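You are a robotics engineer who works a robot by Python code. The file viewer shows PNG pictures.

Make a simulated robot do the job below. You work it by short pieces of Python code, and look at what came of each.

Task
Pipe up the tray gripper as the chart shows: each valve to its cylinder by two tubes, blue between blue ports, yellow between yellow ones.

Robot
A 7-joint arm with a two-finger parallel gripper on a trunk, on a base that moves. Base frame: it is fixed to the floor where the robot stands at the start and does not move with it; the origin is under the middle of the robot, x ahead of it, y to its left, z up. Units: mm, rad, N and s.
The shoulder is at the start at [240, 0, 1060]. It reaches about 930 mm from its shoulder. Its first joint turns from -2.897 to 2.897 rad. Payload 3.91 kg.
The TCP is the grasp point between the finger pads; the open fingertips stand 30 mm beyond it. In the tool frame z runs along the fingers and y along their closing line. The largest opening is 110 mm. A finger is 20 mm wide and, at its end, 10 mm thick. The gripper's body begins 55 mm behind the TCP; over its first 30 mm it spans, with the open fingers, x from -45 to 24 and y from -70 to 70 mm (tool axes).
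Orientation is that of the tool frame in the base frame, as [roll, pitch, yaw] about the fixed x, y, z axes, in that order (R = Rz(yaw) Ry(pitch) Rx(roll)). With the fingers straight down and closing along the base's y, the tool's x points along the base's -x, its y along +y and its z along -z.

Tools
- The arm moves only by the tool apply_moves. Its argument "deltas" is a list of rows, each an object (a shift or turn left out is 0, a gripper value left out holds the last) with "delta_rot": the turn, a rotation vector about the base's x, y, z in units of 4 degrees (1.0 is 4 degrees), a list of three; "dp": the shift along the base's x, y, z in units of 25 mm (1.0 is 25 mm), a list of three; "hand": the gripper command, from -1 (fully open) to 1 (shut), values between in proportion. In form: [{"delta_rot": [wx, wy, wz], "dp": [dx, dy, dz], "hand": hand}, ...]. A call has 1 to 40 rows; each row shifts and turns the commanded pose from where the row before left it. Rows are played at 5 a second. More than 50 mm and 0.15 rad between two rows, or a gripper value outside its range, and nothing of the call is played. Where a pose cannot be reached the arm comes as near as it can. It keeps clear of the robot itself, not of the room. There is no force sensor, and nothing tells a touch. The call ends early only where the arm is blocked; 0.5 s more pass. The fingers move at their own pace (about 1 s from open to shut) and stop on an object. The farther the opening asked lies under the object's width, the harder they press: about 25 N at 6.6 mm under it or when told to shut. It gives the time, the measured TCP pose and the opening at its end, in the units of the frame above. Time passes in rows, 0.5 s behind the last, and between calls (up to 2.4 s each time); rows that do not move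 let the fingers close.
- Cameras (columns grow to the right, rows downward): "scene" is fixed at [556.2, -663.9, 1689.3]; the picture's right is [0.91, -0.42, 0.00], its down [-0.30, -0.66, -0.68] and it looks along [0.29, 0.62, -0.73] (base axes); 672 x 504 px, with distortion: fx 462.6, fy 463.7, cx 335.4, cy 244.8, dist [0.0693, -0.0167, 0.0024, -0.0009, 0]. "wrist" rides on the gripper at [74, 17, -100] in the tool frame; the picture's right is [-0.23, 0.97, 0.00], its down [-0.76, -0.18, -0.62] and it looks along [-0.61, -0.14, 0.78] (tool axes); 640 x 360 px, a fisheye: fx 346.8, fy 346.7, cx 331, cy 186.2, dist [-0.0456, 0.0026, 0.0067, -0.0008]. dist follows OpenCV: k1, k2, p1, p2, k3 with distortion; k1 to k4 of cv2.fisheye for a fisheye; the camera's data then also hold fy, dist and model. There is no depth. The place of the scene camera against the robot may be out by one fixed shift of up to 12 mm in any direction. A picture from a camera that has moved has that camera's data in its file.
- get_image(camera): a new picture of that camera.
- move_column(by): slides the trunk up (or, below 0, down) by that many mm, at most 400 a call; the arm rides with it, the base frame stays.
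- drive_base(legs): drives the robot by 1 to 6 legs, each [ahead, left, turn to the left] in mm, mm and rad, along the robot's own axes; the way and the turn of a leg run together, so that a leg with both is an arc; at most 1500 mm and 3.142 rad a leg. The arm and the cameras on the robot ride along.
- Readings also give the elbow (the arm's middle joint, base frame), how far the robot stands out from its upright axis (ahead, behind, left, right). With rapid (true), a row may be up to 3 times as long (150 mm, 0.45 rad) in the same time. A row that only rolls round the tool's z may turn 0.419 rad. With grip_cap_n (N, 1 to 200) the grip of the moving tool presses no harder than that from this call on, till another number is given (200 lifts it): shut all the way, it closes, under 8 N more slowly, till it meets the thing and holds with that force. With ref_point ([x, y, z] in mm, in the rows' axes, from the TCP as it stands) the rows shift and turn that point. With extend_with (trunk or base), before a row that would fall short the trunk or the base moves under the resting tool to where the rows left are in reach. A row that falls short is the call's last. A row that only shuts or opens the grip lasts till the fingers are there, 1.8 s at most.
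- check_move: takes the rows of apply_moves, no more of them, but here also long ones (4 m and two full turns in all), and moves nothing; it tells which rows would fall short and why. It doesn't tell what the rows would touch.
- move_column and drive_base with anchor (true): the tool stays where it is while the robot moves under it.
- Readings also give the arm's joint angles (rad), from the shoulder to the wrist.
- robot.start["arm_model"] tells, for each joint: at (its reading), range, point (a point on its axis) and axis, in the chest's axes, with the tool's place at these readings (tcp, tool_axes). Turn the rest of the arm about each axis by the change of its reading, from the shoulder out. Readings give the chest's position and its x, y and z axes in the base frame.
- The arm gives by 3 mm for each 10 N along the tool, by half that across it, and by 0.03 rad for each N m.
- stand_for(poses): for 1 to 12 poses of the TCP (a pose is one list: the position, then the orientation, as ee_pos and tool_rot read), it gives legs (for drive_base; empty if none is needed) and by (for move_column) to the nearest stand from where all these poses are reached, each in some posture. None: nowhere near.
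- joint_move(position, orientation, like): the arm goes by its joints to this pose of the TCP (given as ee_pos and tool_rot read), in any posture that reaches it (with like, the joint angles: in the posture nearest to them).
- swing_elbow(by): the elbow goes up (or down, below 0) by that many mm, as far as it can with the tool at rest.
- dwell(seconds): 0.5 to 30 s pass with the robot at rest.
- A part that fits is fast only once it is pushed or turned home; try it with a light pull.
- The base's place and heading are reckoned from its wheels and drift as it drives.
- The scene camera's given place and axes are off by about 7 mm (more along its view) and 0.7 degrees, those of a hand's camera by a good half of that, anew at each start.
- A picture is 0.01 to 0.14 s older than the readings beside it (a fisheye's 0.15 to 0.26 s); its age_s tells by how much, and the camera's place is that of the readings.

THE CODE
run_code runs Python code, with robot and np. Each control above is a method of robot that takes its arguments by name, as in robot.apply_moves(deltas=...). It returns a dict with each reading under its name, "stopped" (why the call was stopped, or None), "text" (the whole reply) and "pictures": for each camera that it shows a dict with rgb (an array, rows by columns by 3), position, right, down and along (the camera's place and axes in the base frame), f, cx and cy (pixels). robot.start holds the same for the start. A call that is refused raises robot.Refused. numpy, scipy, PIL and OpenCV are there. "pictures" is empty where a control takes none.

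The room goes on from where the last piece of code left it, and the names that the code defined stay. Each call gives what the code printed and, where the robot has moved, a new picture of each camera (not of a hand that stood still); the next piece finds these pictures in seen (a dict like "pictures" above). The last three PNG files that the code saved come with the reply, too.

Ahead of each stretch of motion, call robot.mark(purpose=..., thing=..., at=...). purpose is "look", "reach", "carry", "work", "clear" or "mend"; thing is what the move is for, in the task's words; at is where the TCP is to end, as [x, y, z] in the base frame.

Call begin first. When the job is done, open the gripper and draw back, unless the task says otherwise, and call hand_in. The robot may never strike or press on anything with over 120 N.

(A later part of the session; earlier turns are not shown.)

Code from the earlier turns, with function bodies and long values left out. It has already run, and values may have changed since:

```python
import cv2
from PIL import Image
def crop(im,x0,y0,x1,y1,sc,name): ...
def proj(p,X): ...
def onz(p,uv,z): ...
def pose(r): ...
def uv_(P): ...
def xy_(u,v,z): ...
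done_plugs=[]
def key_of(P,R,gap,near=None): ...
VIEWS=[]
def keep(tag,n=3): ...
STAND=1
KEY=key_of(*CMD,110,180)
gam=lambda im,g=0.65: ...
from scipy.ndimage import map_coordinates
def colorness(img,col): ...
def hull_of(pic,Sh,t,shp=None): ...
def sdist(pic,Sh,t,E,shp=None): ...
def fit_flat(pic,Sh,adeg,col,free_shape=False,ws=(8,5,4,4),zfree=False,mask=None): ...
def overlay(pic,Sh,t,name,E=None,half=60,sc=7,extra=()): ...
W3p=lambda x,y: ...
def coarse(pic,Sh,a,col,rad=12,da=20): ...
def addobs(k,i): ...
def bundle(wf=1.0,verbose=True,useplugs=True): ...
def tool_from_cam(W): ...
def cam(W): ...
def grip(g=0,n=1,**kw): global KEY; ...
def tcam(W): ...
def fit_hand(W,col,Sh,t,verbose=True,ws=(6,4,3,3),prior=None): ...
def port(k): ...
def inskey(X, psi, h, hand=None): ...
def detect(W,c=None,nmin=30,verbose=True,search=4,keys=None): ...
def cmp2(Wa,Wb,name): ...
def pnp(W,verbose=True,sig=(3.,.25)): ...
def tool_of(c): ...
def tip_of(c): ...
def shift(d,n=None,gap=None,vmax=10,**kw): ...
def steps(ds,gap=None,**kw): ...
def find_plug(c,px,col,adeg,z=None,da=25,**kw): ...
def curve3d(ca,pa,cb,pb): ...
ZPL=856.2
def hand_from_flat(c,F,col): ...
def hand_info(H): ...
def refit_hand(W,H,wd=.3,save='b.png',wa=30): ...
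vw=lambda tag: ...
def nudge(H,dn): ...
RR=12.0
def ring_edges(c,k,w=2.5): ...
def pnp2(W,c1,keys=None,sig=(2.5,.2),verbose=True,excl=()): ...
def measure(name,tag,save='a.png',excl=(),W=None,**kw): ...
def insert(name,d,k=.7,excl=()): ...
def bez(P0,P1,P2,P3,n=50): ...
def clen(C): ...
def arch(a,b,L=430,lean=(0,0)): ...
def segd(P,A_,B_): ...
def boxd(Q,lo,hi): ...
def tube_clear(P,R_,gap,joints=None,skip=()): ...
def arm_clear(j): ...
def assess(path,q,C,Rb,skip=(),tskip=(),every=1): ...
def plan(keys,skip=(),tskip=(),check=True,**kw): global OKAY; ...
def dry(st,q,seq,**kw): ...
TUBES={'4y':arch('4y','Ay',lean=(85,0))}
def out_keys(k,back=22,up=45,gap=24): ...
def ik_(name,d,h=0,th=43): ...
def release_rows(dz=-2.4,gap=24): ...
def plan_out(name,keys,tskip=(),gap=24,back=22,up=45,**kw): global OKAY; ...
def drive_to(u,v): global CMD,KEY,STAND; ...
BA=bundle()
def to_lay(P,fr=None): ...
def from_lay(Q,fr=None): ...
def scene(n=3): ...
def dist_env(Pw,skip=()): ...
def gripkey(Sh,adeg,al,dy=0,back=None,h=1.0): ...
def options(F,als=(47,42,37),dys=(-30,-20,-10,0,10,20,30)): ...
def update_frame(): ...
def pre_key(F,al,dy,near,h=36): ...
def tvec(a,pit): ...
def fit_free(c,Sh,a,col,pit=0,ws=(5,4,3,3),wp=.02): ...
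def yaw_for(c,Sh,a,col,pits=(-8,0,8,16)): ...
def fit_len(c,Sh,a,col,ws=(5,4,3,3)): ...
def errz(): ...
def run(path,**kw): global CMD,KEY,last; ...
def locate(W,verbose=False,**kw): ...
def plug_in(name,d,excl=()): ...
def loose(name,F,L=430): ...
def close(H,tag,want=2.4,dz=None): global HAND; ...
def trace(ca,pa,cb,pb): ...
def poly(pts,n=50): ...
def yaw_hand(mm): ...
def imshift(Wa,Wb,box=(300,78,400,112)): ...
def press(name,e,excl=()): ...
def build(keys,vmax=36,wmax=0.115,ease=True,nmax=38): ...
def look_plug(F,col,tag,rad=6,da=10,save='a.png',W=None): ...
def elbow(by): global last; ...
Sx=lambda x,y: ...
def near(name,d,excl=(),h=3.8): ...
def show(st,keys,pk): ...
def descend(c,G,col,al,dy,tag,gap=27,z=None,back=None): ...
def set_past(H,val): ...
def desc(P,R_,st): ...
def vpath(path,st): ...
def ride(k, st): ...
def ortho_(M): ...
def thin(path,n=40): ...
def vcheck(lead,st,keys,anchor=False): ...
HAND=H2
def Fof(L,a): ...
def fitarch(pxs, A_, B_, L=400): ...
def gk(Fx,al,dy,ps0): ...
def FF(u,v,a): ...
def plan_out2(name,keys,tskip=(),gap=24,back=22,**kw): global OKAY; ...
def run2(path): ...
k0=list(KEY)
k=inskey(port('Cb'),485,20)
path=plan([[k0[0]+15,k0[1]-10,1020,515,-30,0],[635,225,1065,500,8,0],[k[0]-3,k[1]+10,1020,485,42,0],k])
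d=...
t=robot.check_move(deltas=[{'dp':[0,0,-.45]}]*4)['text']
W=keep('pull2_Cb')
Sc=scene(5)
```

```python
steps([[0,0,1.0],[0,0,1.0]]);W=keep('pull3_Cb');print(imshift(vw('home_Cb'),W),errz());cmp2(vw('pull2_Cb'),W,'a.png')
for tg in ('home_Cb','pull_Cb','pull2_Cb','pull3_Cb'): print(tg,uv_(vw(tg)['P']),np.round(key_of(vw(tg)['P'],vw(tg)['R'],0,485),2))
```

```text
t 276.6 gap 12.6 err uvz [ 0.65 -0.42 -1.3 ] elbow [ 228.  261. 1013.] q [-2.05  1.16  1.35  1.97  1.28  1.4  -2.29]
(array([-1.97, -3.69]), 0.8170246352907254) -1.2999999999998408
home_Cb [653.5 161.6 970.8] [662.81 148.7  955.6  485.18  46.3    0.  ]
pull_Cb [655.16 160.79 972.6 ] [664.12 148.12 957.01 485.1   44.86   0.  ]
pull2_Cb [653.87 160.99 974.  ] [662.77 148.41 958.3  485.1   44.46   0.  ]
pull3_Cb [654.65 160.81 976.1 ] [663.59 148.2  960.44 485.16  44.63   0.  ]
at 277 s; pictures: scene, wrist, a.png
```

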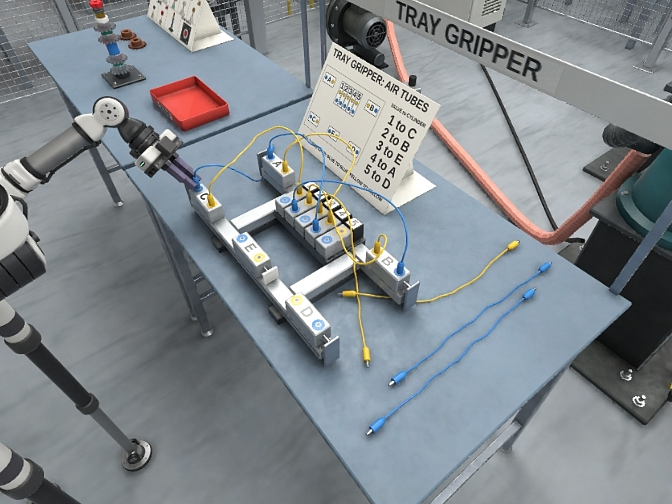

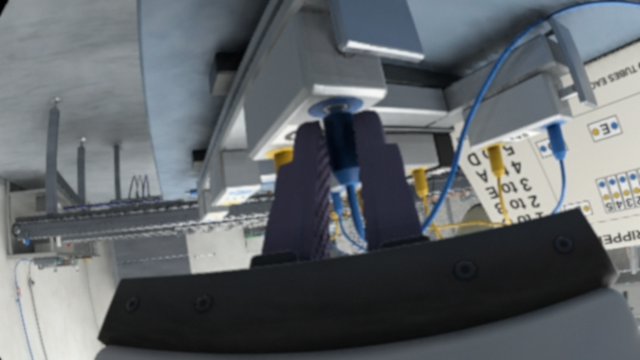

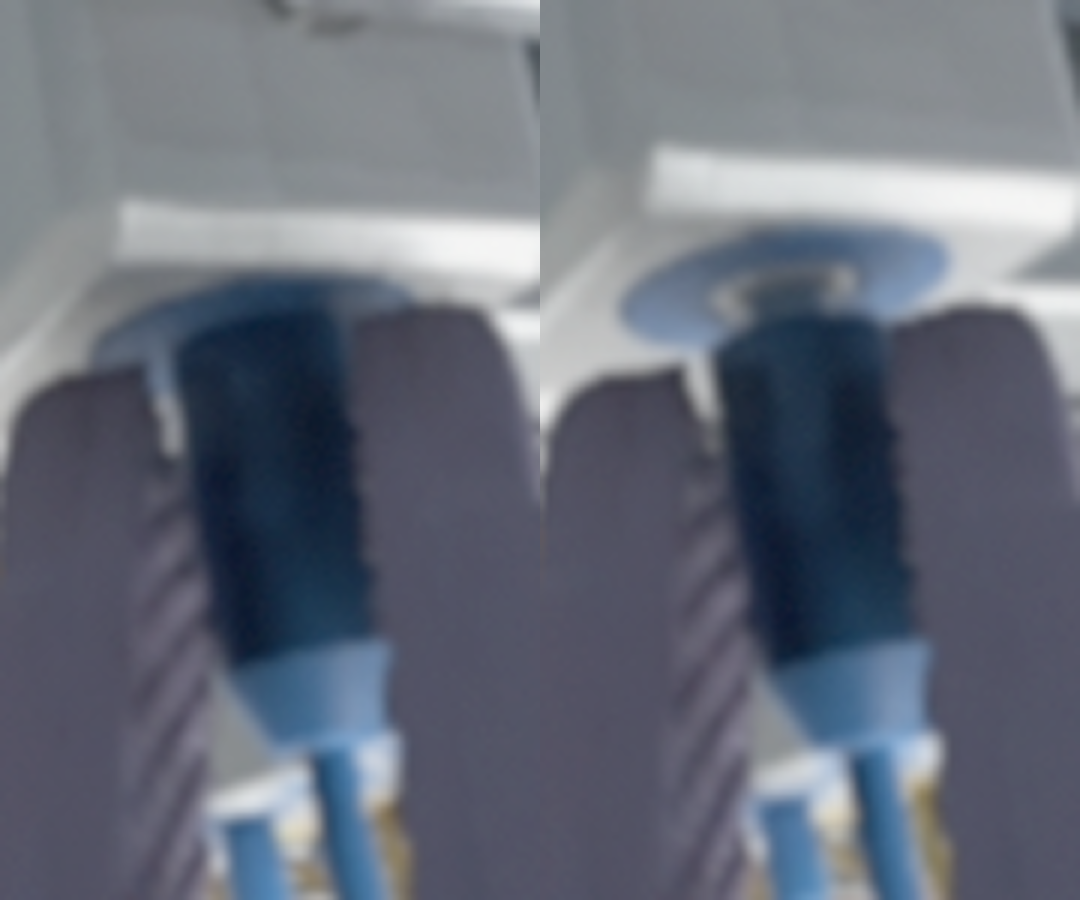

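```python
def gap_of(W,H=None,col='b',hs=np.arange(-2,26,.05)):
    H=H or HAND;c=tcam(W);t=H['t'];n=np.array([t[2],0,-t[0]]);n/=np.linalg.norm(n);y=np.cross(t,n);Cn=colorness(W['rgb'],col)
    out=[]
    for ang in np.radians(np.arange(-35,36,7)):
        P=H['Sh']+hs[:,None]*t+RR*(np.cos(ang)*n+np.sin(ang)*y);Q=proj(c,P);pr=map_coordinates(Cn,Q.T[::-1],order=1)
        j=np.where(pr>22)[0]
        if not len(j): continue
        j=j[-1];a=pr[max(0,j-30):j+1].max();b=pr[min(j+40,len(pr)-1)];hh=(a+b)/2;i=np.where(pr[:j+20]>hh)[0][-1];out.append(hs[i])
    return np.median(out),np.std(out)
cmdz={'near_Cb':None}
for tg in ('near_Cb','in_Cb','home_Cb','pull_Cb','pull2_Cb','pull3_Cb'):
    w=vw(tg);print(tg,np.round(gap_of(w),2),'read z %.1f'%key_of(w['P'],w['R'],0,485)[2])
z3=KEY[2];print('cmd: pull3 %.2f pull2 %.2f pull %.2f home %.2f in %.2f near %.2f'%(z3,z3-2,z3-4,z3-14.8,z3-14.8+14.53,z3-14.8+14.53+10.07))
```

```text
near_Cb [18.05  0.09] read z 972.2
in_Cb [9.2  0.09] read z 963.4
home_Cb [-0.05  0.21] read z 955.6
pull_Cb [0.3  0.16] read z 957.0
pull2_Cb [1.1  0.14] read z 958.3
pull3_Cb [4.7  0.11] read z 960.4
cmd: pull3 961.85 pull2 959.85 pull 957.85 home 947.05 in 961.58 near 971.65
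at 277 s; pictures: none, as the robot has not moved
```

```python
robot.mark(purpose='mend',thing='lift freed blue tube end clear of port C to press it home again',at=[float(x) for x in port('Cb')+[0,0,35]])
for i,dz in enumerate((3,4,7)):
    steps([[0,0,dz*.55],[0,0,dz*.45]]);W=keep('lift%d_Cb'%i);g=gap_of(W);print('cmd %.2f gap %.2f sd %.2f offset %.2f'%(KEY[2],*g,KEY[2]-g[0]))
W,c,d=measure('Cb','clear_Cb',W=W)
```

```text
t 277.5 gap 12.6 err uvz [-0.67  0.1   0.5 ] elbow [ 226.  263. 1010.] q [-2.05  1.17  1.34  1.97  1.28  1.4  -2.29]
cmd 964.85 gap 8.50 sd 0.09 offset 956.35
t 278.4 gap 12.6 err uvz [-1.01  0.38  0.2 ] elbow [ 227.  263. 1013.] q [-2.05  1.17  1.33  1.97  1.27  1.41 -2.3 ]
cmd 968.85 gap 12.95 sd 0.11 offset 955.90
t 279.0 gap 12.6 err uvz [ 0.41 -0.98  0.7 ] elbow [ 228.  265. 1016.] q [-2.04  1.18  1.32  1.97  1.26  1.41 -2.31]
cmd 975.85 gap 16.90 sd 0.12 offset 958.95
no rings
no ring edges
tip - port [ 2.55 -1.94  6.96] (away from camera 3.05, sideways 0.97) axis deg [0.27 0.34]
at 279 s; pictures: scene, wrist, a.png
```

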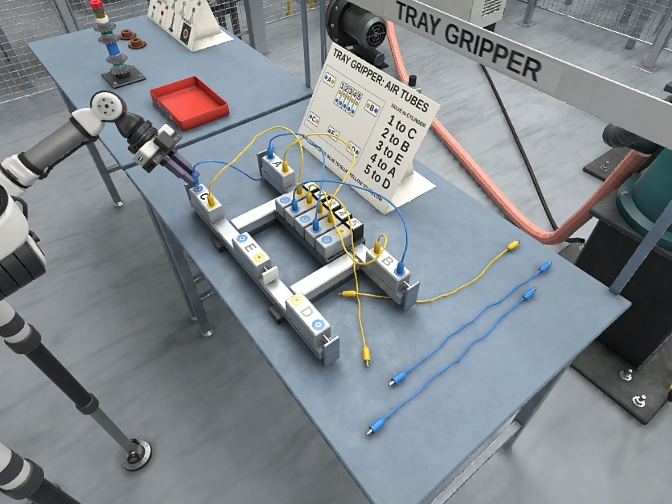

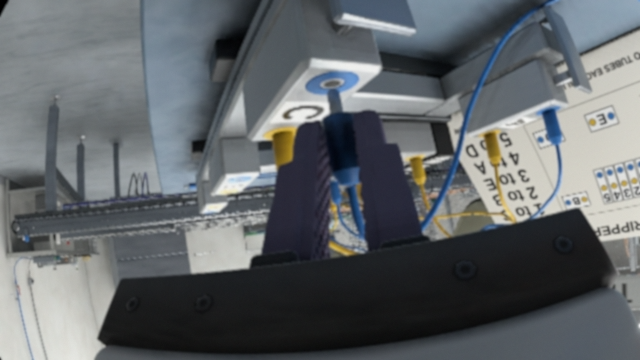

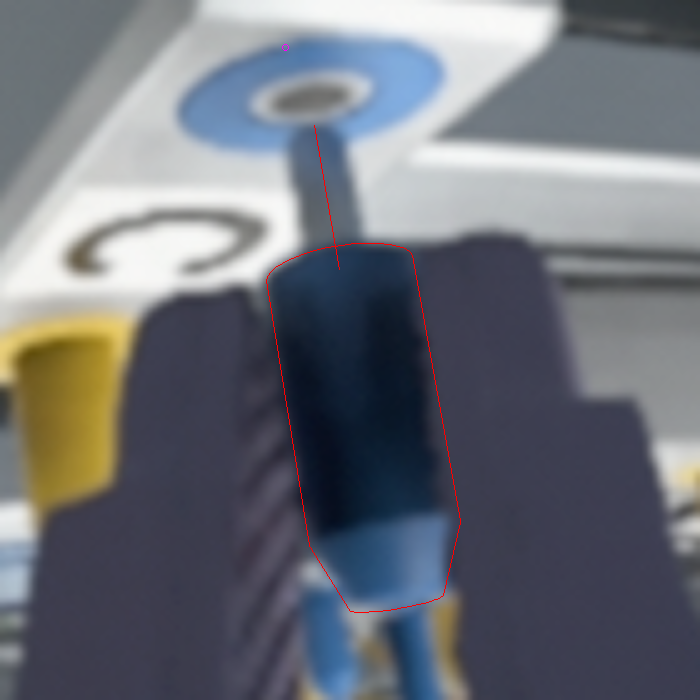

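```python
W=keep('clear2_Cb');print(gap_of(W))
Image.fromarray(np.vstack([cv2.resize(w['rgb'][0:260,180:640],None,fx=2.2,fy=2.2,interpolation=cv2.INTER_CUBIC) for w in (vw('near_Cb'),W)])).save('a.png')
for tg in ('pre_Cb','near_Cb','in_Cb','home_Cb','pull_Cb','pull2_Cb','pull3_Cb','lift0_Cb','lift1_Cb','lift2_Cb','clear2_Cb'):
    w=vw(tg);print(tg,np.round(key_of(w['P'],w['R'],0,485),1),np.round(uv_(w['position']),1),w.get('age_s'))
print(last['text'])
```

```text
(np.float64(16.850000000000016), np.float64(0.11939932305966987))
pre_Cb [662.9 149.1 988.2 485.   45.3   0. ] [ 596.5  271.2 1022.8] 0.199
near_Cb [662.6 146.2 972.2 485.2  45.1   0. ] [ 596.6  268.5 1006.1] 0.197
in_Cb [663.2 148.2 963.4 485.1  45.3   0. ] [597.5 269.5 997.6] 0.196
home_Cb [662.8 148.7 955.6 485.2  46.3   0. ] [596.1 270.5 987.6] 0.178
pull_Cb [664.1 148.1 957.  485.1  44.9   0. ] [597.5 270.  991.8] 0.177
pull2_Cb [662.8 148.4 958.3 485.1  44.5   0. ] [598.6 269.5 993.2] 0.193
pull3_Cb [663.6 148.2 960.4 485.2  44.6   0. ] [598.1 269.7 996.9] 0.192
lift0_Cb [662.4 148.6 965.4 485.1  45.1   0. ] [ 596.5  270.6 1000.3] 0.208
lift1_Cb [662.  148.9 969.1 485.2  45.    0. ] [ 597.2  269.7 1003.7] 0.19
lift2_Cb [663.4 147.5 976.6 485.1  45.    0. ] [ 598.2  270.3 1010.8] 0.206
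clear2_Cb [663.4 147.5 976.6 485.1  45.    0. ] [ 598.2  270.3 1010.8] 0.206
time_s: 279.0
ee_pos: [600.0, 306.5, 992.1]
tool_rot: [3.138, 0.786, 2.413]
finger_gap: 12.6
joint angles: [-2.042, 1.182, 1.321, 1.969, 1.26, 1.412, -2.307]
elbow: [161.1, 310.5, 1016.5]
joints allow a turn about the tool's z of: [5.236, -0.524]
trunk travel left (down, up): [-659.0, 24.0]
robot x, y, heading: [40.9, -4.5, -0.002]
stands out: [587.0, 340.0, 464.0, 340.0]
chest position: [184.0, -5.5, 1145.3]
chest axes: [[1.0, -0.0014, 0.0], [0.0014, 1.0, 0.0], [0.0, 0.0, 1.0]]
at 279 s; pictures: a.png
```

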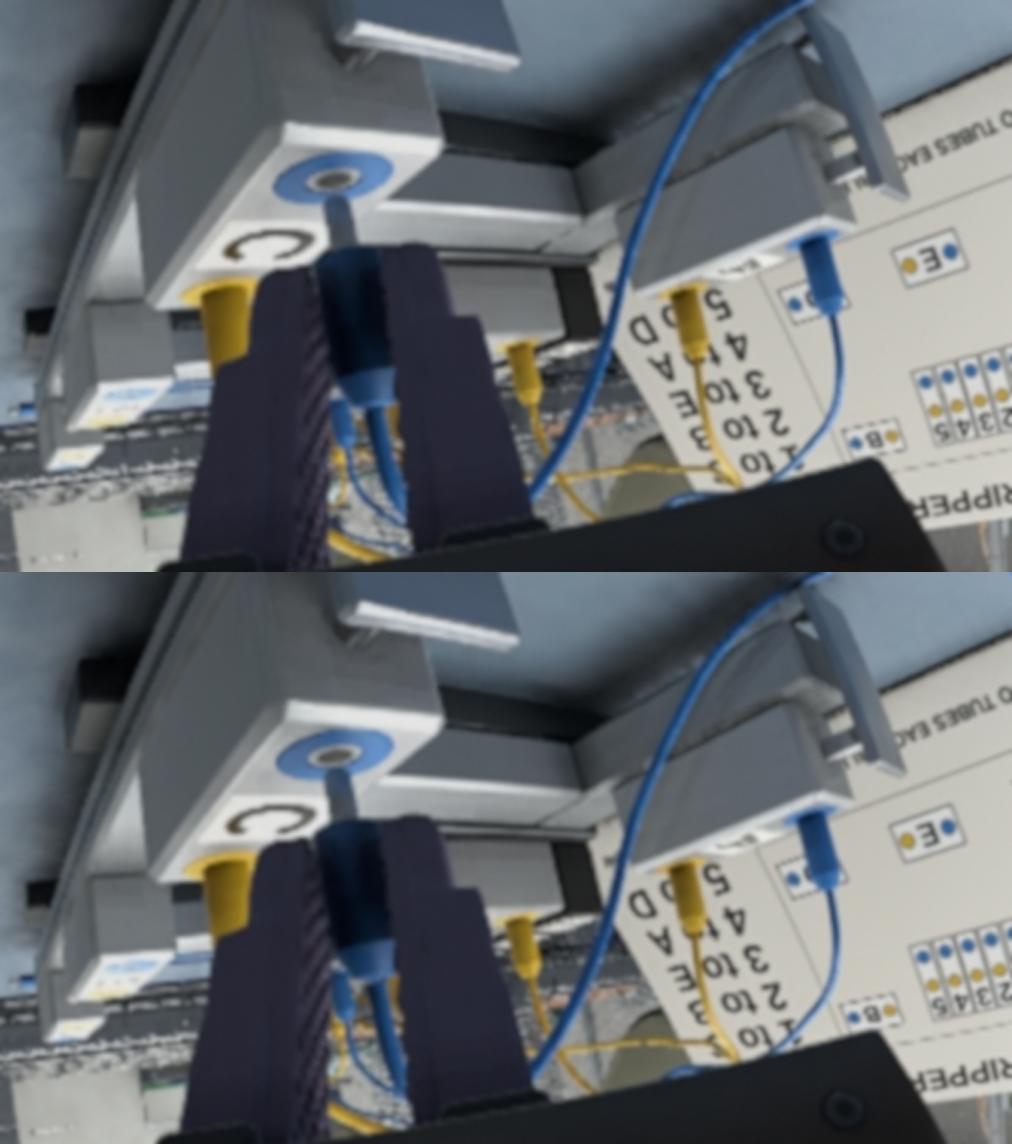

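```python
r=robot.dwell(seconds=0.5);last=r;W=keep('clear3_Cb');print(r['time_s'],gap_of(W),key_of(*pose(r),0,485)[2],W.get('age_s'))
for w in VIEWS:
    if w['tag'][:4] in('home','pull'): print(w['tag'],'z %.1f'%key_of(w['P'],w['R'],0,200)[2],'theta %.2f'%key_of(w['P'],w['R'],0,200)[4],w.get('age_s'))
```

```text
279.5 (np.float64(20.10000000000002), np.float64(0.04895604370122238)) 976.4532591478779 0.182
home_4y z 955.9 theta 43.37 0.197
home2_4y z 955.5 theta 43.49 0.196
pull_4y z 955.6 theta 42.69 0.195
home_Ay z 958.5 theta 49.85 0.19
pull_Ay z 958.6 theta 49.22 0.206
pull2_Ay z 958.3 theta 48.82 0.205
home_3y z 956.1 theta 49.39 0.195
pull_3y z 956.1 theta 48.64 0.205
home_Bb z 956.4 theta 49.22 0.187
pull_Bb z 956.5 theta 48.41 0.186
home_By z 956.2 theta 43.54 0.197
pull_By z 956.2 theta 42.40 0.196
home_2y z 957.0 theta 45.03 0.201
pull_2y z 957.0 theta 44.40 0.2
home_2b z 957.1 theta 50.25 0.195
pull_2b z 957.1 theta 49.50 0.178
home_Cy z 964.1 theta 41.02 0.205
pull_Cy z 964.8 theta 40.22 0.205
home_1y z 958.5 theta 44.46 0.194
pull_1y z 957.4 theta 43.43 0.193
home_Ab z 958.2 theta 47.27 0.195
pull_Ab z 958.1 theta 45.95 0.194
home_4b z 956.2 theta 49.10 0.206
pull_4b z 956.3 theta 47.79 0.205
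home_Cb z 955.6 theta 46.30 0.178
pull_Cb z 957.0 theta 44.86 0.177
pull2_Cb z 958.3 theta 44.46 0.193
pull3_Cb z 960.4 theta 44.63 0.192
at 280 s; pictures: scene, wrist
```

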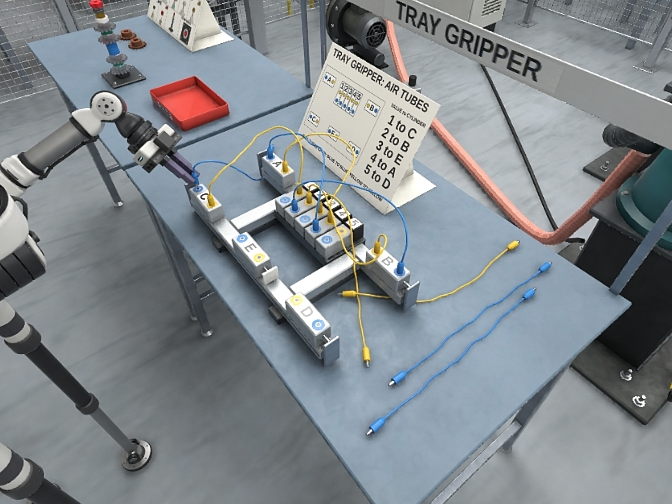

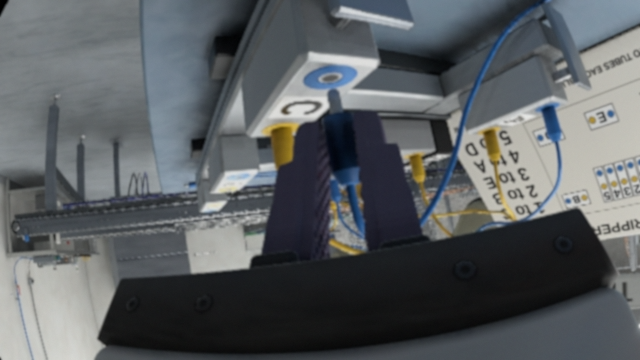

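```python
def mkH(Sh,al,y=0): 
    t=np.array([np.cos(np.radians(al)),y,np.sin(np.radians(al))]);return dict(Sh=np.array(Sh,float),t=t/np.linalg.norm(t))
print(HAND['t'])
for n,Hh,col in (('1y',mkH([6.9,-.14,37.59],46.05),'y'),('Ab',mkH([7.67,0,37.53],44.13,.02),'b'),('4b',mkH([6.78,-.1,36.22],41.98,-.01),'b'),('Cb',HAND,'b'),('Cy',mkH([9.93,.52,42.97],50.2,.03),'y')):
    print(n,[np.round(gap_of(vw(p+n),Hh,col),2).tolist() for p in ('in_','home_','pull_')])
ims=[cv2.resize(gam(vw(tg)['rgb'],.55)[85:145,290:390],None,fx=5.5,fy=5.5,interpolation=cv2.INTER_CUBIC) for tg in ('home_Cb','home_Ab','home_4b','home_1y','home_Cy','pull_Cy')]
Image.fromarray(np.vstack([np.hstack(ims[i:i+2]) for i in (0,2,4)])).save('a.png')
```

```text
[0.71 0.   0.71]
1y [[9.95, 0.05], [-0.1, 0.08], [0.05, 0.05]]
Ab [[8.5, 0.2], [-0.05, 0.35], [0.1, 0.32]]
4b [[9.5, 0.11], [0.2, 0.04], [0.2, 0.05]]
Cb [[9.2, 0.09], [-0.05, 0.21], [0.3, 0.16]]
Cy [[8.6, 0.16], [-0.3, 0.06], [-0.3, 0.05]]
at 280 s; pictures: a.png
```

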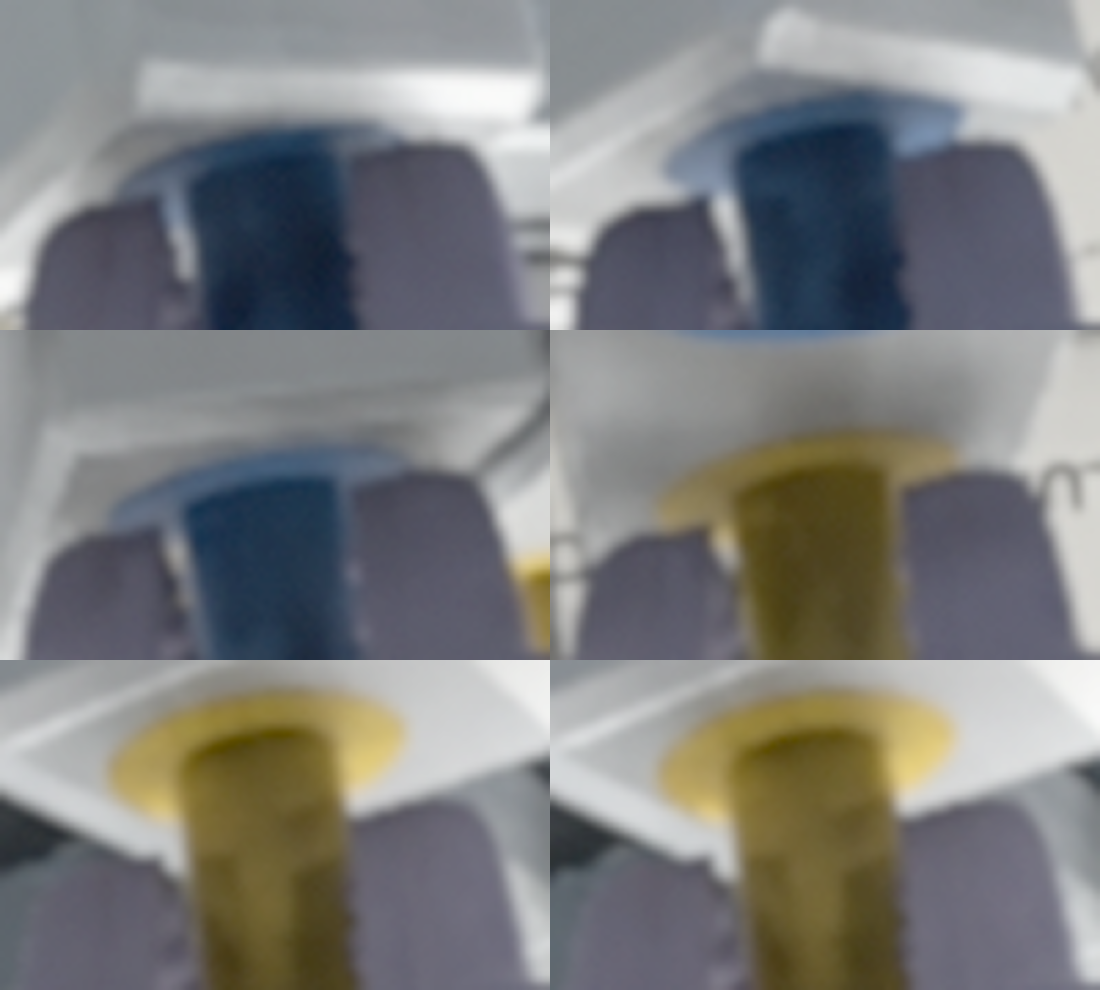

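```python
BA['fr'][STAND][:2]+=[2.4,-2.6]
W,c,d=measure('Cb','clear3_Cb',W=vw('clear3_Cb'),save=None)
robot.mark(purpose='work',thing='push tube end home in port Cb',at=[float(x) for x in port('Cb')+[0,0,30]])
Z0=955.75
def fresh(tag):
    global last
    last=robot.dwell(seconds=0.5);return keep(tag)
lat=np.clip(-d[:2]*.5,-.8,.8);tot=KEY[2]-(Z0-9)
steps([[*lat,-4],[0,0,-4],[0,0,-4],[0,0,-4],[0,0,-4],[0,0,-(tot-20)*.42],[0,0,-(tot-20)*.34],[0,0,-(tot-20)*.24]])
W=keep('home2_Cb');print('home',gap_of(W),errz())
steps([[0,0,4.5],[0,0,4.3],[0,0,3.2]]);W=fresh('pullA_Cb');g=gap_of(W)[0];print('tension %.1f gap %.2f read %.1f'%(KEY[2]-Z0,g,errz()))
if g<.6:
    steps([[0,0,1.5]]);W=fresh('pullB_Cb');g=gap_of(W)[0];print('tension %.1f gap %.2f read %.1f'%(KEY[2]-Z0,g,errz()))
cmp2(vw('home2_Cb'),W,'a.png')
```

```text
pnp2 {'Cb': 62, 'Eb': 42} shift [-0.37 -0.23 -1.45] rot [-0.25  0.02 -0.01] bias [0.16 0.12] med 0.07 sd [0.39 0.51 0.74]
tip - port [-0.08  0.41  6.03] (away from camera -0.38, sideways 0.17) axis deg [0.41 0.09]
t 281.3 gap 12.3 err uvz [-1.86  1.09  8.9 ] elbow [ 225.  259. 1000.] q [-2.06  1.14  1.36  1.96  1.29  1.39 -2.27]
home (np.float64(-0.07499999999999829), np.float64(0.22338307903688692)) 8.899991751819243
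t 282.1 gap 12.3 err uvz [-0.22  0.19 -2.5 ] elbow [ 227.  260. 1005.] q [-2.06  1.16  1.36  1.97  1.29  1.4  -2.28]
tension 3.0 gap 0.50 read -2.3
t 283.3 gap 12.3 err uvz [-0.65 -0.74 -2.2 ] elbow [ 225.  265. 1010.] q [-2.05  1.17  1.36  1.97  1.29  1.4  -2.29]
tension 4.5 gap 2.15 read -2.0
at 284 s; pictures: scene, wrist, a.png
```

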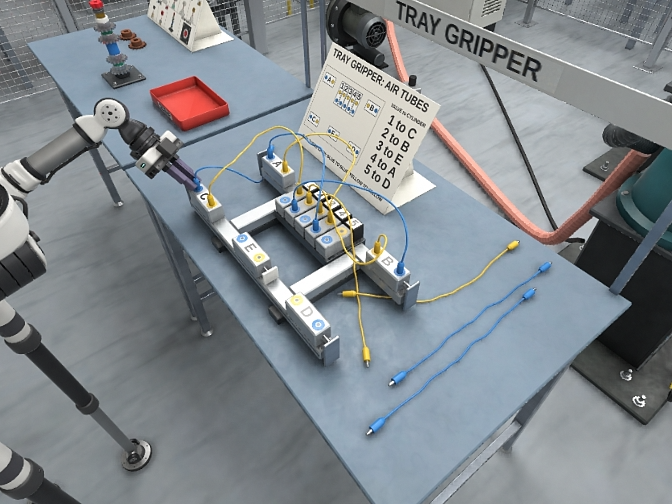

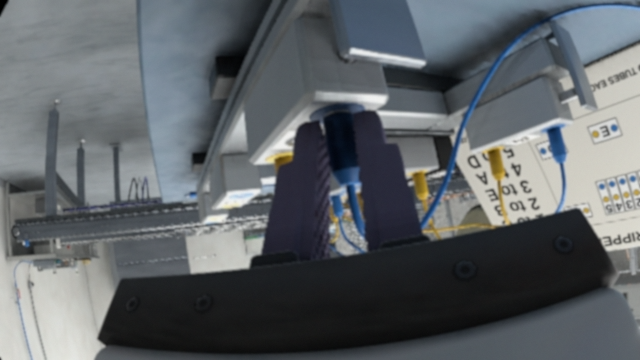

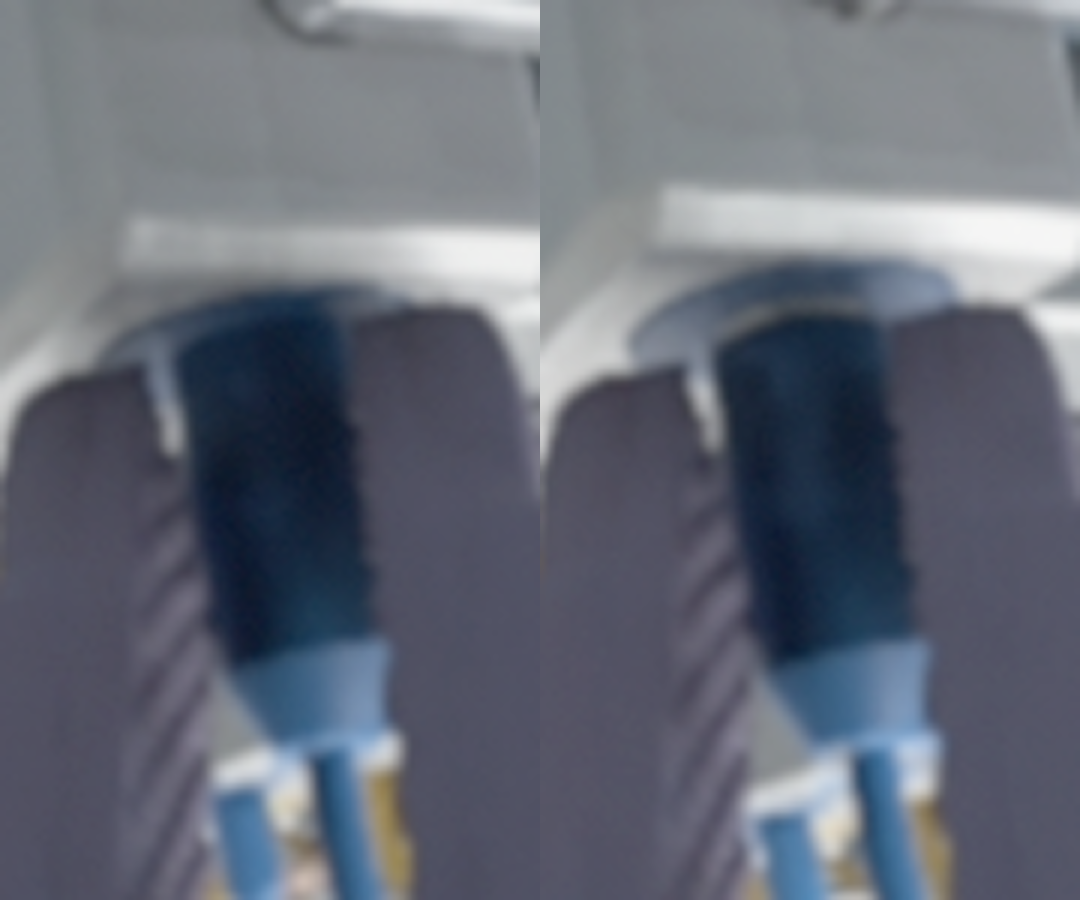

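```python
steps([[0,0,-2.5],[0,0,-2.0]]);W=fresh('relax_Cb');g=gap_of(W)[0];print('cmd rel %.1f gap %.2f read %.1f'%(KEY[2]-Z0,g,errz()))
```

```text
t 284.3 gap 12.3 err uvz [-0.89 -0.48  2.3 ] elbow [ 225.  262. 1008.] q [-2.06  1.16  1.36  1.97  1.28  1.4  -2.28]
cmd rel 0.0 gap 1.95 read 2.2
at 285 s; pictures: scene, wrist
```

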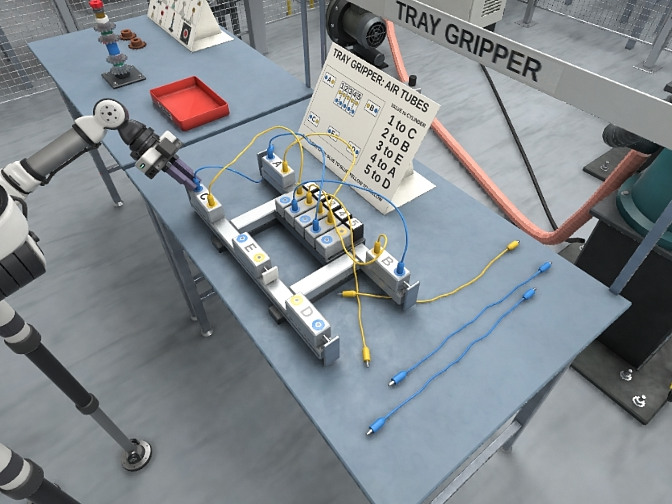

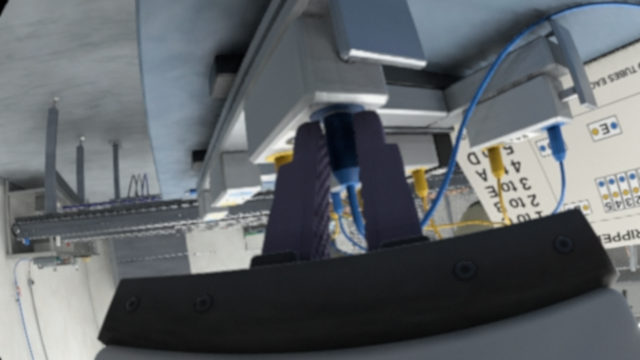

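```python
steps([[0,0,-3.5],[0,0,-3],[0,0,-2]]);W=keep('home3_Cb');print('home',gap_of(W),errz())
steps([[0,0,4.2],[0,0,3.8],[0,0,2.1],[0,0,0]]);W=keep('pullC_Cb');g=gap_of(W)[0];print('tension %.1f gap %.2f read %.1f'%(KEY[2]-Z0,g,errz()))
cmp2(vw('home3_Cb'),W,'a.png')
```

```text
t 285.6 gap 12.3 err uvz [-0.29 -0.11  7.3 ] elbow [ 225.  258. 1003.] q [-2.06  1.15  1.36  1.96  1.28  1.39 -2.26]
home (np.float64(1.7763568394002505e-15), np.float64(0.18317674254190816)) 7.2999917518192206
t 286.5 gap 12.3 err uvz [-0.17 -0.03 -1.6 ] elbow [ 226.  262. 1010.] q [-2.06  1.16  1.36  1.97  1.28  1.4  -2.28]
tension 1.6 gap 0.25 read -1.6
at 287 s; pictures: scene, wrist, a.png
```

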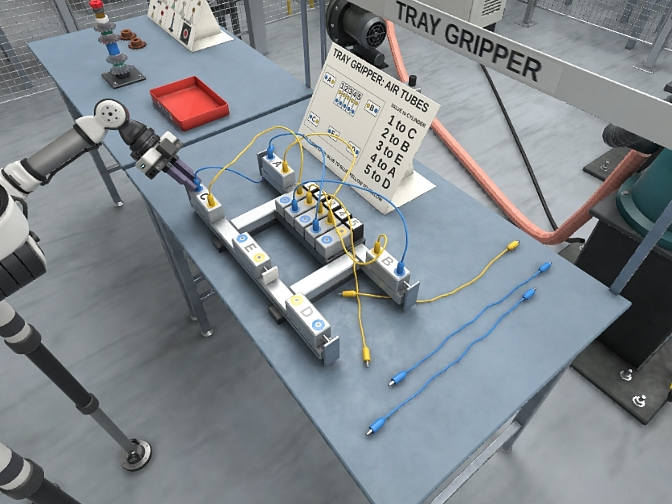

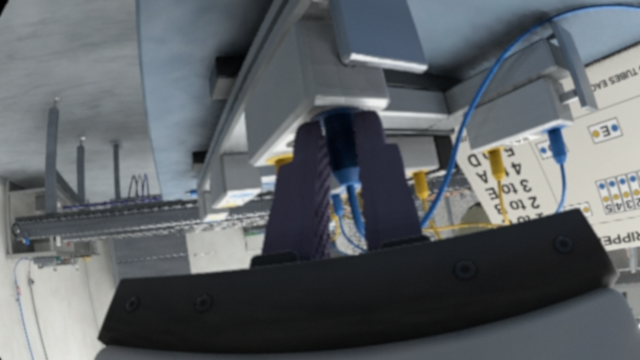

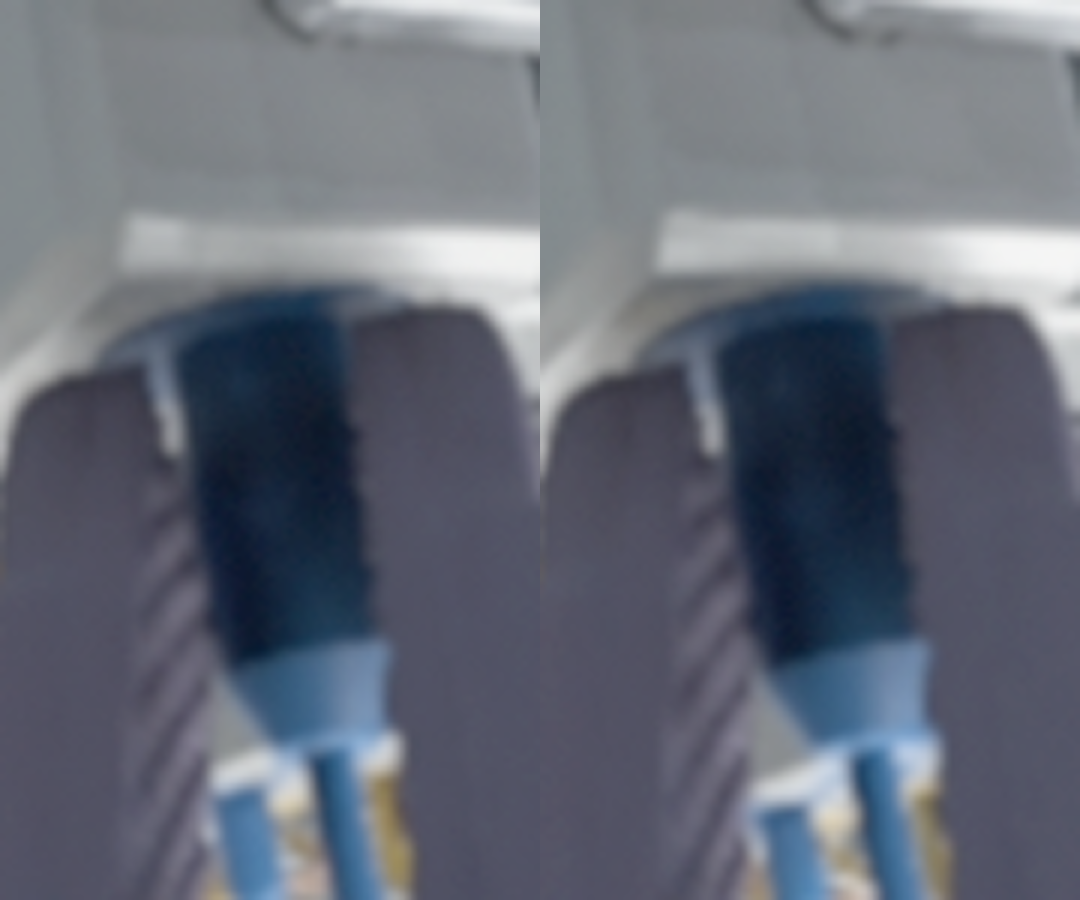

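```python
for n in ['4y','Ay','3y','Bb','By','2y','2b','Cy','1y','Ab','4b','Cb']:
    print(n,' '.join('%s %.1f/%.2f |'%(w['tag'].split('_')[0],*np.array(key_of(w['P'],w['R'],0,200))[[2,4]]) for w in VIEWS if w['tag'].endswith('_'+n)))
```

```text
4y pre 988.6/42.57 | near 975.5/42.46 | in 963.5/43.09 | home 955.9/43.37 | home2 955.5/43.49 | pull 955.6/42.69 |
Ay pre 986.8/48.82 | near 973.5/48.82 | in 965.5/49.10 | home 958.5/49.85 | pull 958.6/49.22 | pull2 958.3/48.82 |
3y pre 985.9/48.42 | near 973.8/48.42 | in 964.9/48.82 | home 956.1/49.39 | pull 956.1/48.64 |
Bb pre 985.0/48.30 | near 976.0/48.19 | in 965.2/48.47 | home 956.4/49.22 | pull 956.5/48.41 |
By pre 983.6/42.17 | near 971.7/42.17 | in 962.3/42.51 | home 956.2/43.54 | pull 956.2/42.40 |
2y pre 986.2/44.18 | near 970.1/44.12 | in 963.0/44.52 | home 957.0/45.03 | pull 957.0/44.40 |
2b pre 983.4/49.45 | near 973.1/49.45 | in 962.9/49.50 | home 957.1/50.25 | pull 957.1/49.50 |
Cy pre 991.1/39.99 | near 980.5/39.88 | in 971.0/40.11 | home 964.1/41.02 | pull 964.8/40.22 |
1y pre 987.2/43.77 | near 975.7/43.66 | in 966.0/43.66 | home 958.5/44.46 | pull 957.4/43.43 |
Ab pre 987.3/45.89 | near 976.5/45.89 | in 964.1/46.07 | home 958.2/47.27 | pull 958.1/45.95 |
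4b pre 984.0/47.73 | near 976.0/47.67 | in 965.4/48.19 | home 956.2/49.10 | pull 956.3/47.79 |
Cb pre 988.2/45.27 | near 972.2/45.09 | in 963.4/45.32 | home 955.6/46.30 | pull 957.0/44.86 | pull2 958.3/44.46 | pull3 960.4/44.63 | lift0 965.4/45.09 | lift1 969.1/45.04 | lift2 976.6/45.03 | clear2 976.6/45.03 | clear3 976.5/45.04 | home2 955.9/46.07 | pullA 956.4/44.69 | pullB 958.1/44.46 | relax 958.0/45.21 | home3 954.8/45.96 | pullC 955.7/44.86 |
at 287 s; pictures: none, as the robot has not moved
```

```python
done_plugs.append('Cb');Sc=scene(7);crop(Sc['rgb'],250,130,295,175,22,'a.png')
for p in [(272.3,147),(272.5,145.5),(262,179),(257,182)]: print(p,uv_(onz(Sc,p,ZPL)).round())
W=vw('pullC_Cb');cw=cam(W)
for p in [(560,12),(585,6),(610,4),(638,6)]: print(p,uv_(onz(cw,p,853)).round())
ps=[(175+x/7,120+y/7) for x,y in [(150,370),(200,335),(280,328),(400,350),(480,390),(540,425),(575,437),(605,425)]]
pw=[(423,228),(442,200),(453,160),(467,115),(490,72),(520,35),(555,14),(600,4),(639,6)]
trace(Sc,ps,cw,pw)
```

```text
(272.3, 147) [967. 280. 856.]
(272.5, 145.5) [972. 286. 856.]
(262, 179) [860. 169. 856.]
(257, 182) [842. 167. 856.]
(560, 12) [868. 193. 853.]
(585, 6) [882. 215. 853.]
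(610, 4) [902. 237. 853.]
(638, 6) [934. 261. 853.]
[196. 173.] []
[204. 168.] [[705.0, 165.0, 972.0], [725.0, 228.0, 924.0]]
[215. 167.] [[724.0, 138.0, 983.0], [757.0, 230.0, 911.0]]
[232. 170.] [[755.0, 112.0, 974.0], [797.0, 216.0, 890.0]]
[244. 176.] [[780.0, 107.0, 947.0], [815.0, 187.0, 880.0]]
[252. 181.] [[805.0, 117.0, 912.0], [819.0, 148.0, 885.0]]
[257. 182.] [[822.0, 124.0, 893.0], [824.0, 127.0, 890.0]]
[261. 181.] [[817.0, 87.0, 925.0], [852.0, 159.0, 861.0]]
at 287 s; pictures: a.png
```

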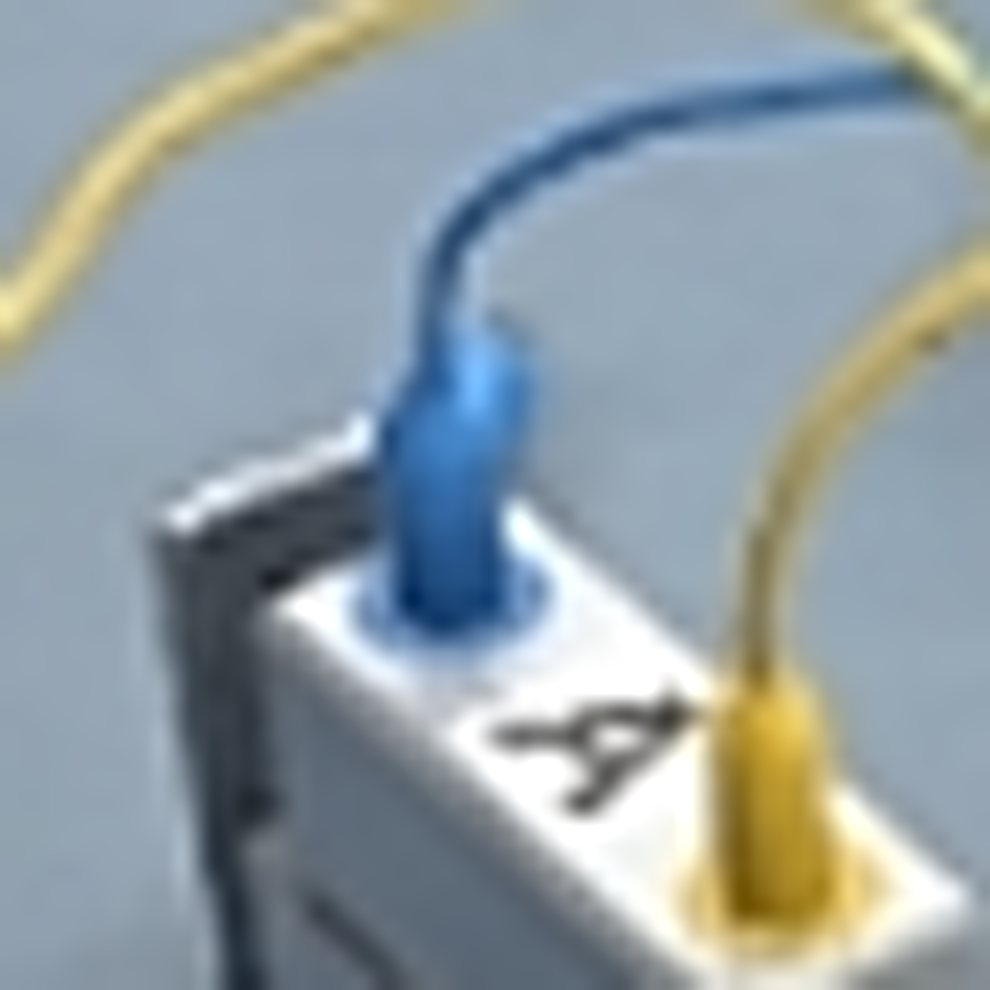

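```python
update_frame()
TUBES['Cb']=poly([(666,144,971),(680,146,995),(724,138,983),(755,112,974),(780,107,947),(805,117,912),(822,124,893),(852,159,861),(868,193,853),(902,237,853),(934,261,853)])
F=FF(970,284,33);options(F,als=(48,44,40,36),dys=(-50,-45,-40,-35,-30,-20))
for nm in ('ENV','BOX','BOXES','OBS'):
    if nm in globals(): print(nm,globals()[nm])
```

```text
frame [-1.96  0.28 -0.34] 1
48 -50:body/A 38 T8 | -45:body/A 34 T9 | -40:body/A 30 T10 | -35:body/A 26 T11 | -30:body/A 18 T12 | -20:body/A 0 T14
44 -50:body/A 36 T8 | -45:body/A 33 T10 | -40:body/A 29 T11 | -35:body/A 25 T12 | -30:body/A 18 T13 | -20:body/A 1 T15
40 -50:body/A 35 T9 | -45:body/A 32 T10 | -40:body/A 29 T11 | -35:body/A 24 T12 | -30:body/A 18 T13 | -20:body/A 3 T16
36 -50:body/A 34 T9 | -45:body/A 31 T10 | -40:body/A 28 T12 | -35:body/A 24 T13 | -30:body/A 18 T14 | -20:body/A 5 T16
at 287 s; pictures: none, as the robot has not moved
```

```python
import functools
_rr=release_rows
def release_rows(dz=-1.6,gap=24): return _rr(dz,gap)
GP=(46,-30);k=pre_key(F,*GP,360,h=42);print(np.round(k,1))
path=plan_out('Cb',[[760,275,1075,430,5,32],[920,283,985,370,-38,32],k])
robot.mark(purpose='reach',thing='free end of the blue tube from cylinder C',at=[float(x) for x in F['Sh']])
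if OKAY:
    run(path);W,c,G=look_plug(F,'b','pre_B4b',rad=14,da=20)
```

```text
[953.2 274.8 905.5 363.  -46.   32. ]
28 rows; hand {'body': (19.4, 'A', 27), 'fing': (12.3, 'C', 0)} | tubes (10.7, 'Cb', 'fing', 0) | arm (98.8, 'pCb', 27) | ik err 0.0 margin (0.2, 6, 10) q [-1.46  1.38  1.54  1.28  1.87  0.75 -0.16] elbow [ 429.  251. 1078.]
check: every row is in reach
t 293.1 gap 31.6 err uvz [-0.08 -0.22 -0.13] elbow [ 430.  249. 1080.] q [-1.46  1.4   1.56  1.28  1.85  0.74 -0.16]
plug shoulder [964.21 282.93 853.1 ] a 42.1 rms 0.06 z by length 851.8 by size 853.8 92
hand key [952.67 272.48 905.36 362.98 -45.97  32.  ] cmd [953.2  274.76 905.45 363.   -46.    32.  ]
at 293 s; pictures: scene, wrist, a.png
```

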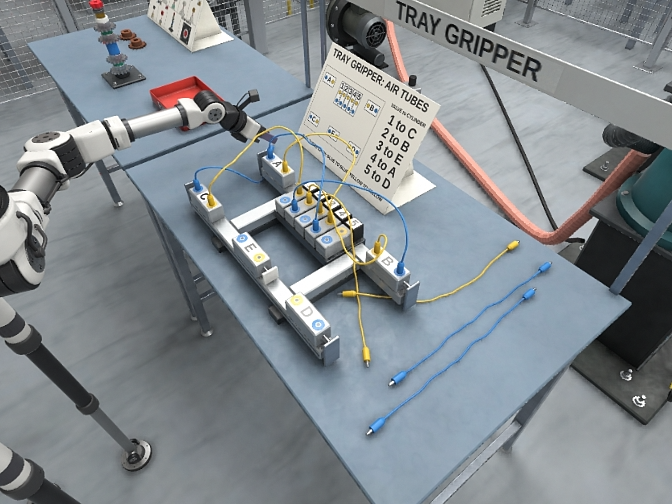

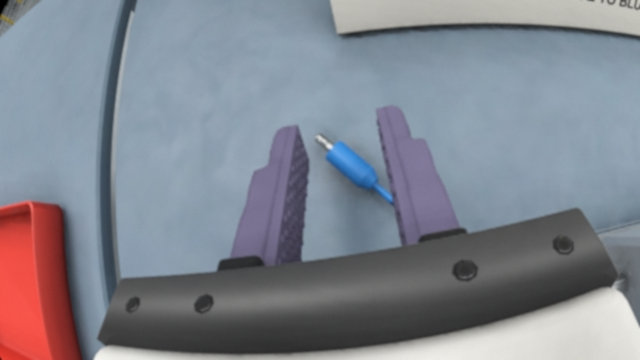

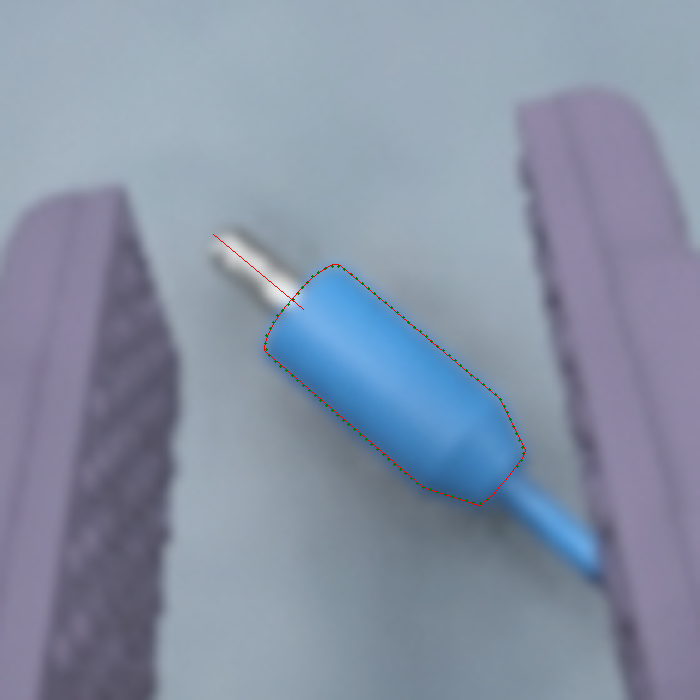

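```python
options(G,als=(46,),dys=(-40,-37,-35,-32))
W,c,G,H=descend(c,G,'b',46,-36,'low_B4b',gap=32,back=14.6)
```

```text
46 -40:body/A 17 T8 | -37:body/A 12 T9 | -35:body/A 8 T9 | -32:body/A 3 T10
5 rows; hand {'body': (11.6, 'A', 3), 'conn': (33.9, 'table', 4), 'fing': (0.1, 'table', 4)} | tubes (10.9, 'Cb', 'fing', 4) | arm (65.4, 'C', 4) | ik err 0.0 margin (0.77, 2, 0) q [-1.44  1.35  1.6   1.26  1.97  0.69 -0.27] elbow [ 433.  245. 1061.]
t 294.7 gap 33.0 err uvz [ 0.43  0.22 -0.5 ] elbow [ 433.  246. 1059.] q [-1.44  1.35  1.6   1.26  1.96  0.69 -0.26]
plug shoulder [963.71 284.44 856.24] a 42.1 rms 0.07 z by length 854.7 by size 857.0 120
hand key [954.4  273.31 862.84 365.79 -45.96  32.  ] cmd [954.27 273.95 862.51 366.08 -46.    32.  ]
Sh [ 4.77 -0.   36.42] alpha 45.95 | far corner: 14.9 behind, 6.2 past axis | near corner 1.0 behind
at 295 s; pictures: scene, wrist, a.png
```

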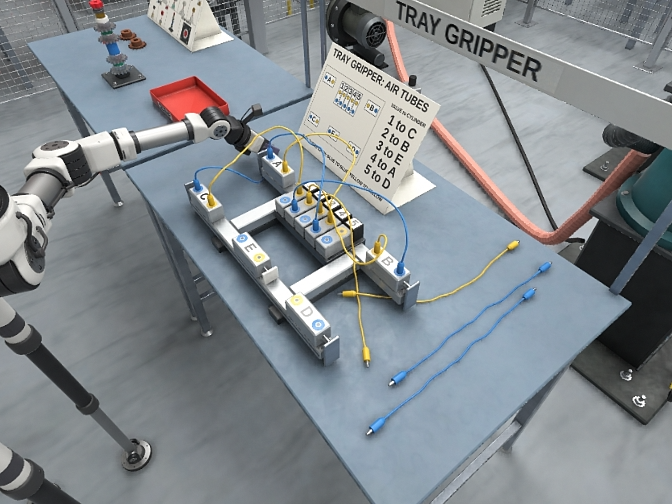

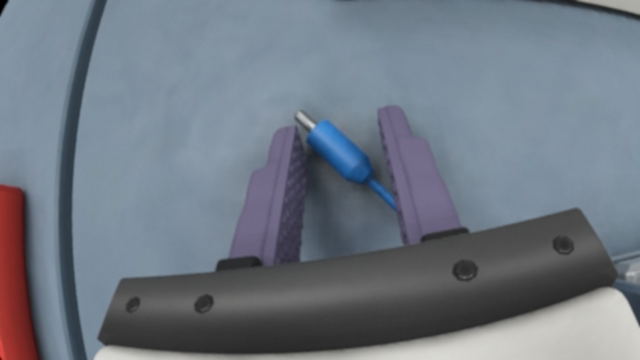

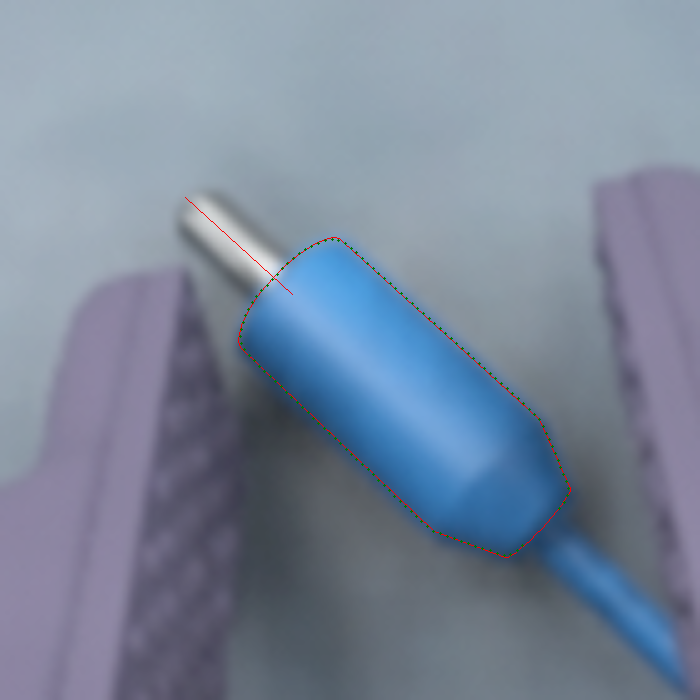

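```python
grip(0);W=keep('held_B4b')
def seat(W,H,past=6.9,sls=(0,2,4,6,8,10)):
    global HAND
    o=[]
    for sl in sls:
        H2=dict(H);H2['Sh']=H['Sh']+sl*H['t'];set_past(H2,past)
        try:
            Sh,t=refit_hand(W,H2,save=None);o.append((abs((Sh-H2['Sh'])@t),dict(H2,Sh=Sh,t=t)))
        except Exception as e: pass
    H2=min(o,key=lambda x:x[0])[1];Sh,t=refit_hand(W,H2,save='b.png');H2=dict(H2,Sh=Sh,t=t,W=W);H2['Sh'][1]*=.5;set_past(H2,past);HAND=H2;hand_info(HAND);print(HAND['t'])
seat(W,H)
```

```text
t 295.5 stopped None gap 12.9 q [-1.443, 1.349, 1.602, 1.257, 1.955, 0.686, -0.255] elbow [ 433.23  245.62 1059.4 ] chest z 1141.8
slide 3.48 lateral -0.00 toward camera 1.40 yaw -0.8 tilt -0.0 rms 0.13 n 88
slide 1.48 lateral -0.03 toward camera 1.47 yaw -0.9 tilt -0.0 rms 0.14 n 88
slide -0.30 lateral -0.13 toward camera 0.95 yaw -0.8 tilt -0.0 rms 0.12 n 91
slide -1.65 lateral -0.36 toward camera -0.60 yaw -0.6 tilt -0.0 rms 0.14 n 89
slide -4.19 lateral -0.20 toward camera 0.74 yaw -1.0 tilt -0.0 rms 0.14 n 87
slide 0.02 lateral -0.24 toward camera 0.05 yaw -1.6 tilt -0.0 rms 0.14 n 48
slide 0.06 lateral -0.04 toward camera -0.29 yaw -0.1 tilt -0.0 rms 0.13 n 48
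Sh [12.03 -0.34 42.85] alpha 45.96 | far corner: 24.5 behind, 6.9 past axis | near corner 10.6 behind
[ 0.69 -0.03  0.72]
at 296 s; pictures: scene, wrist, b.png
```

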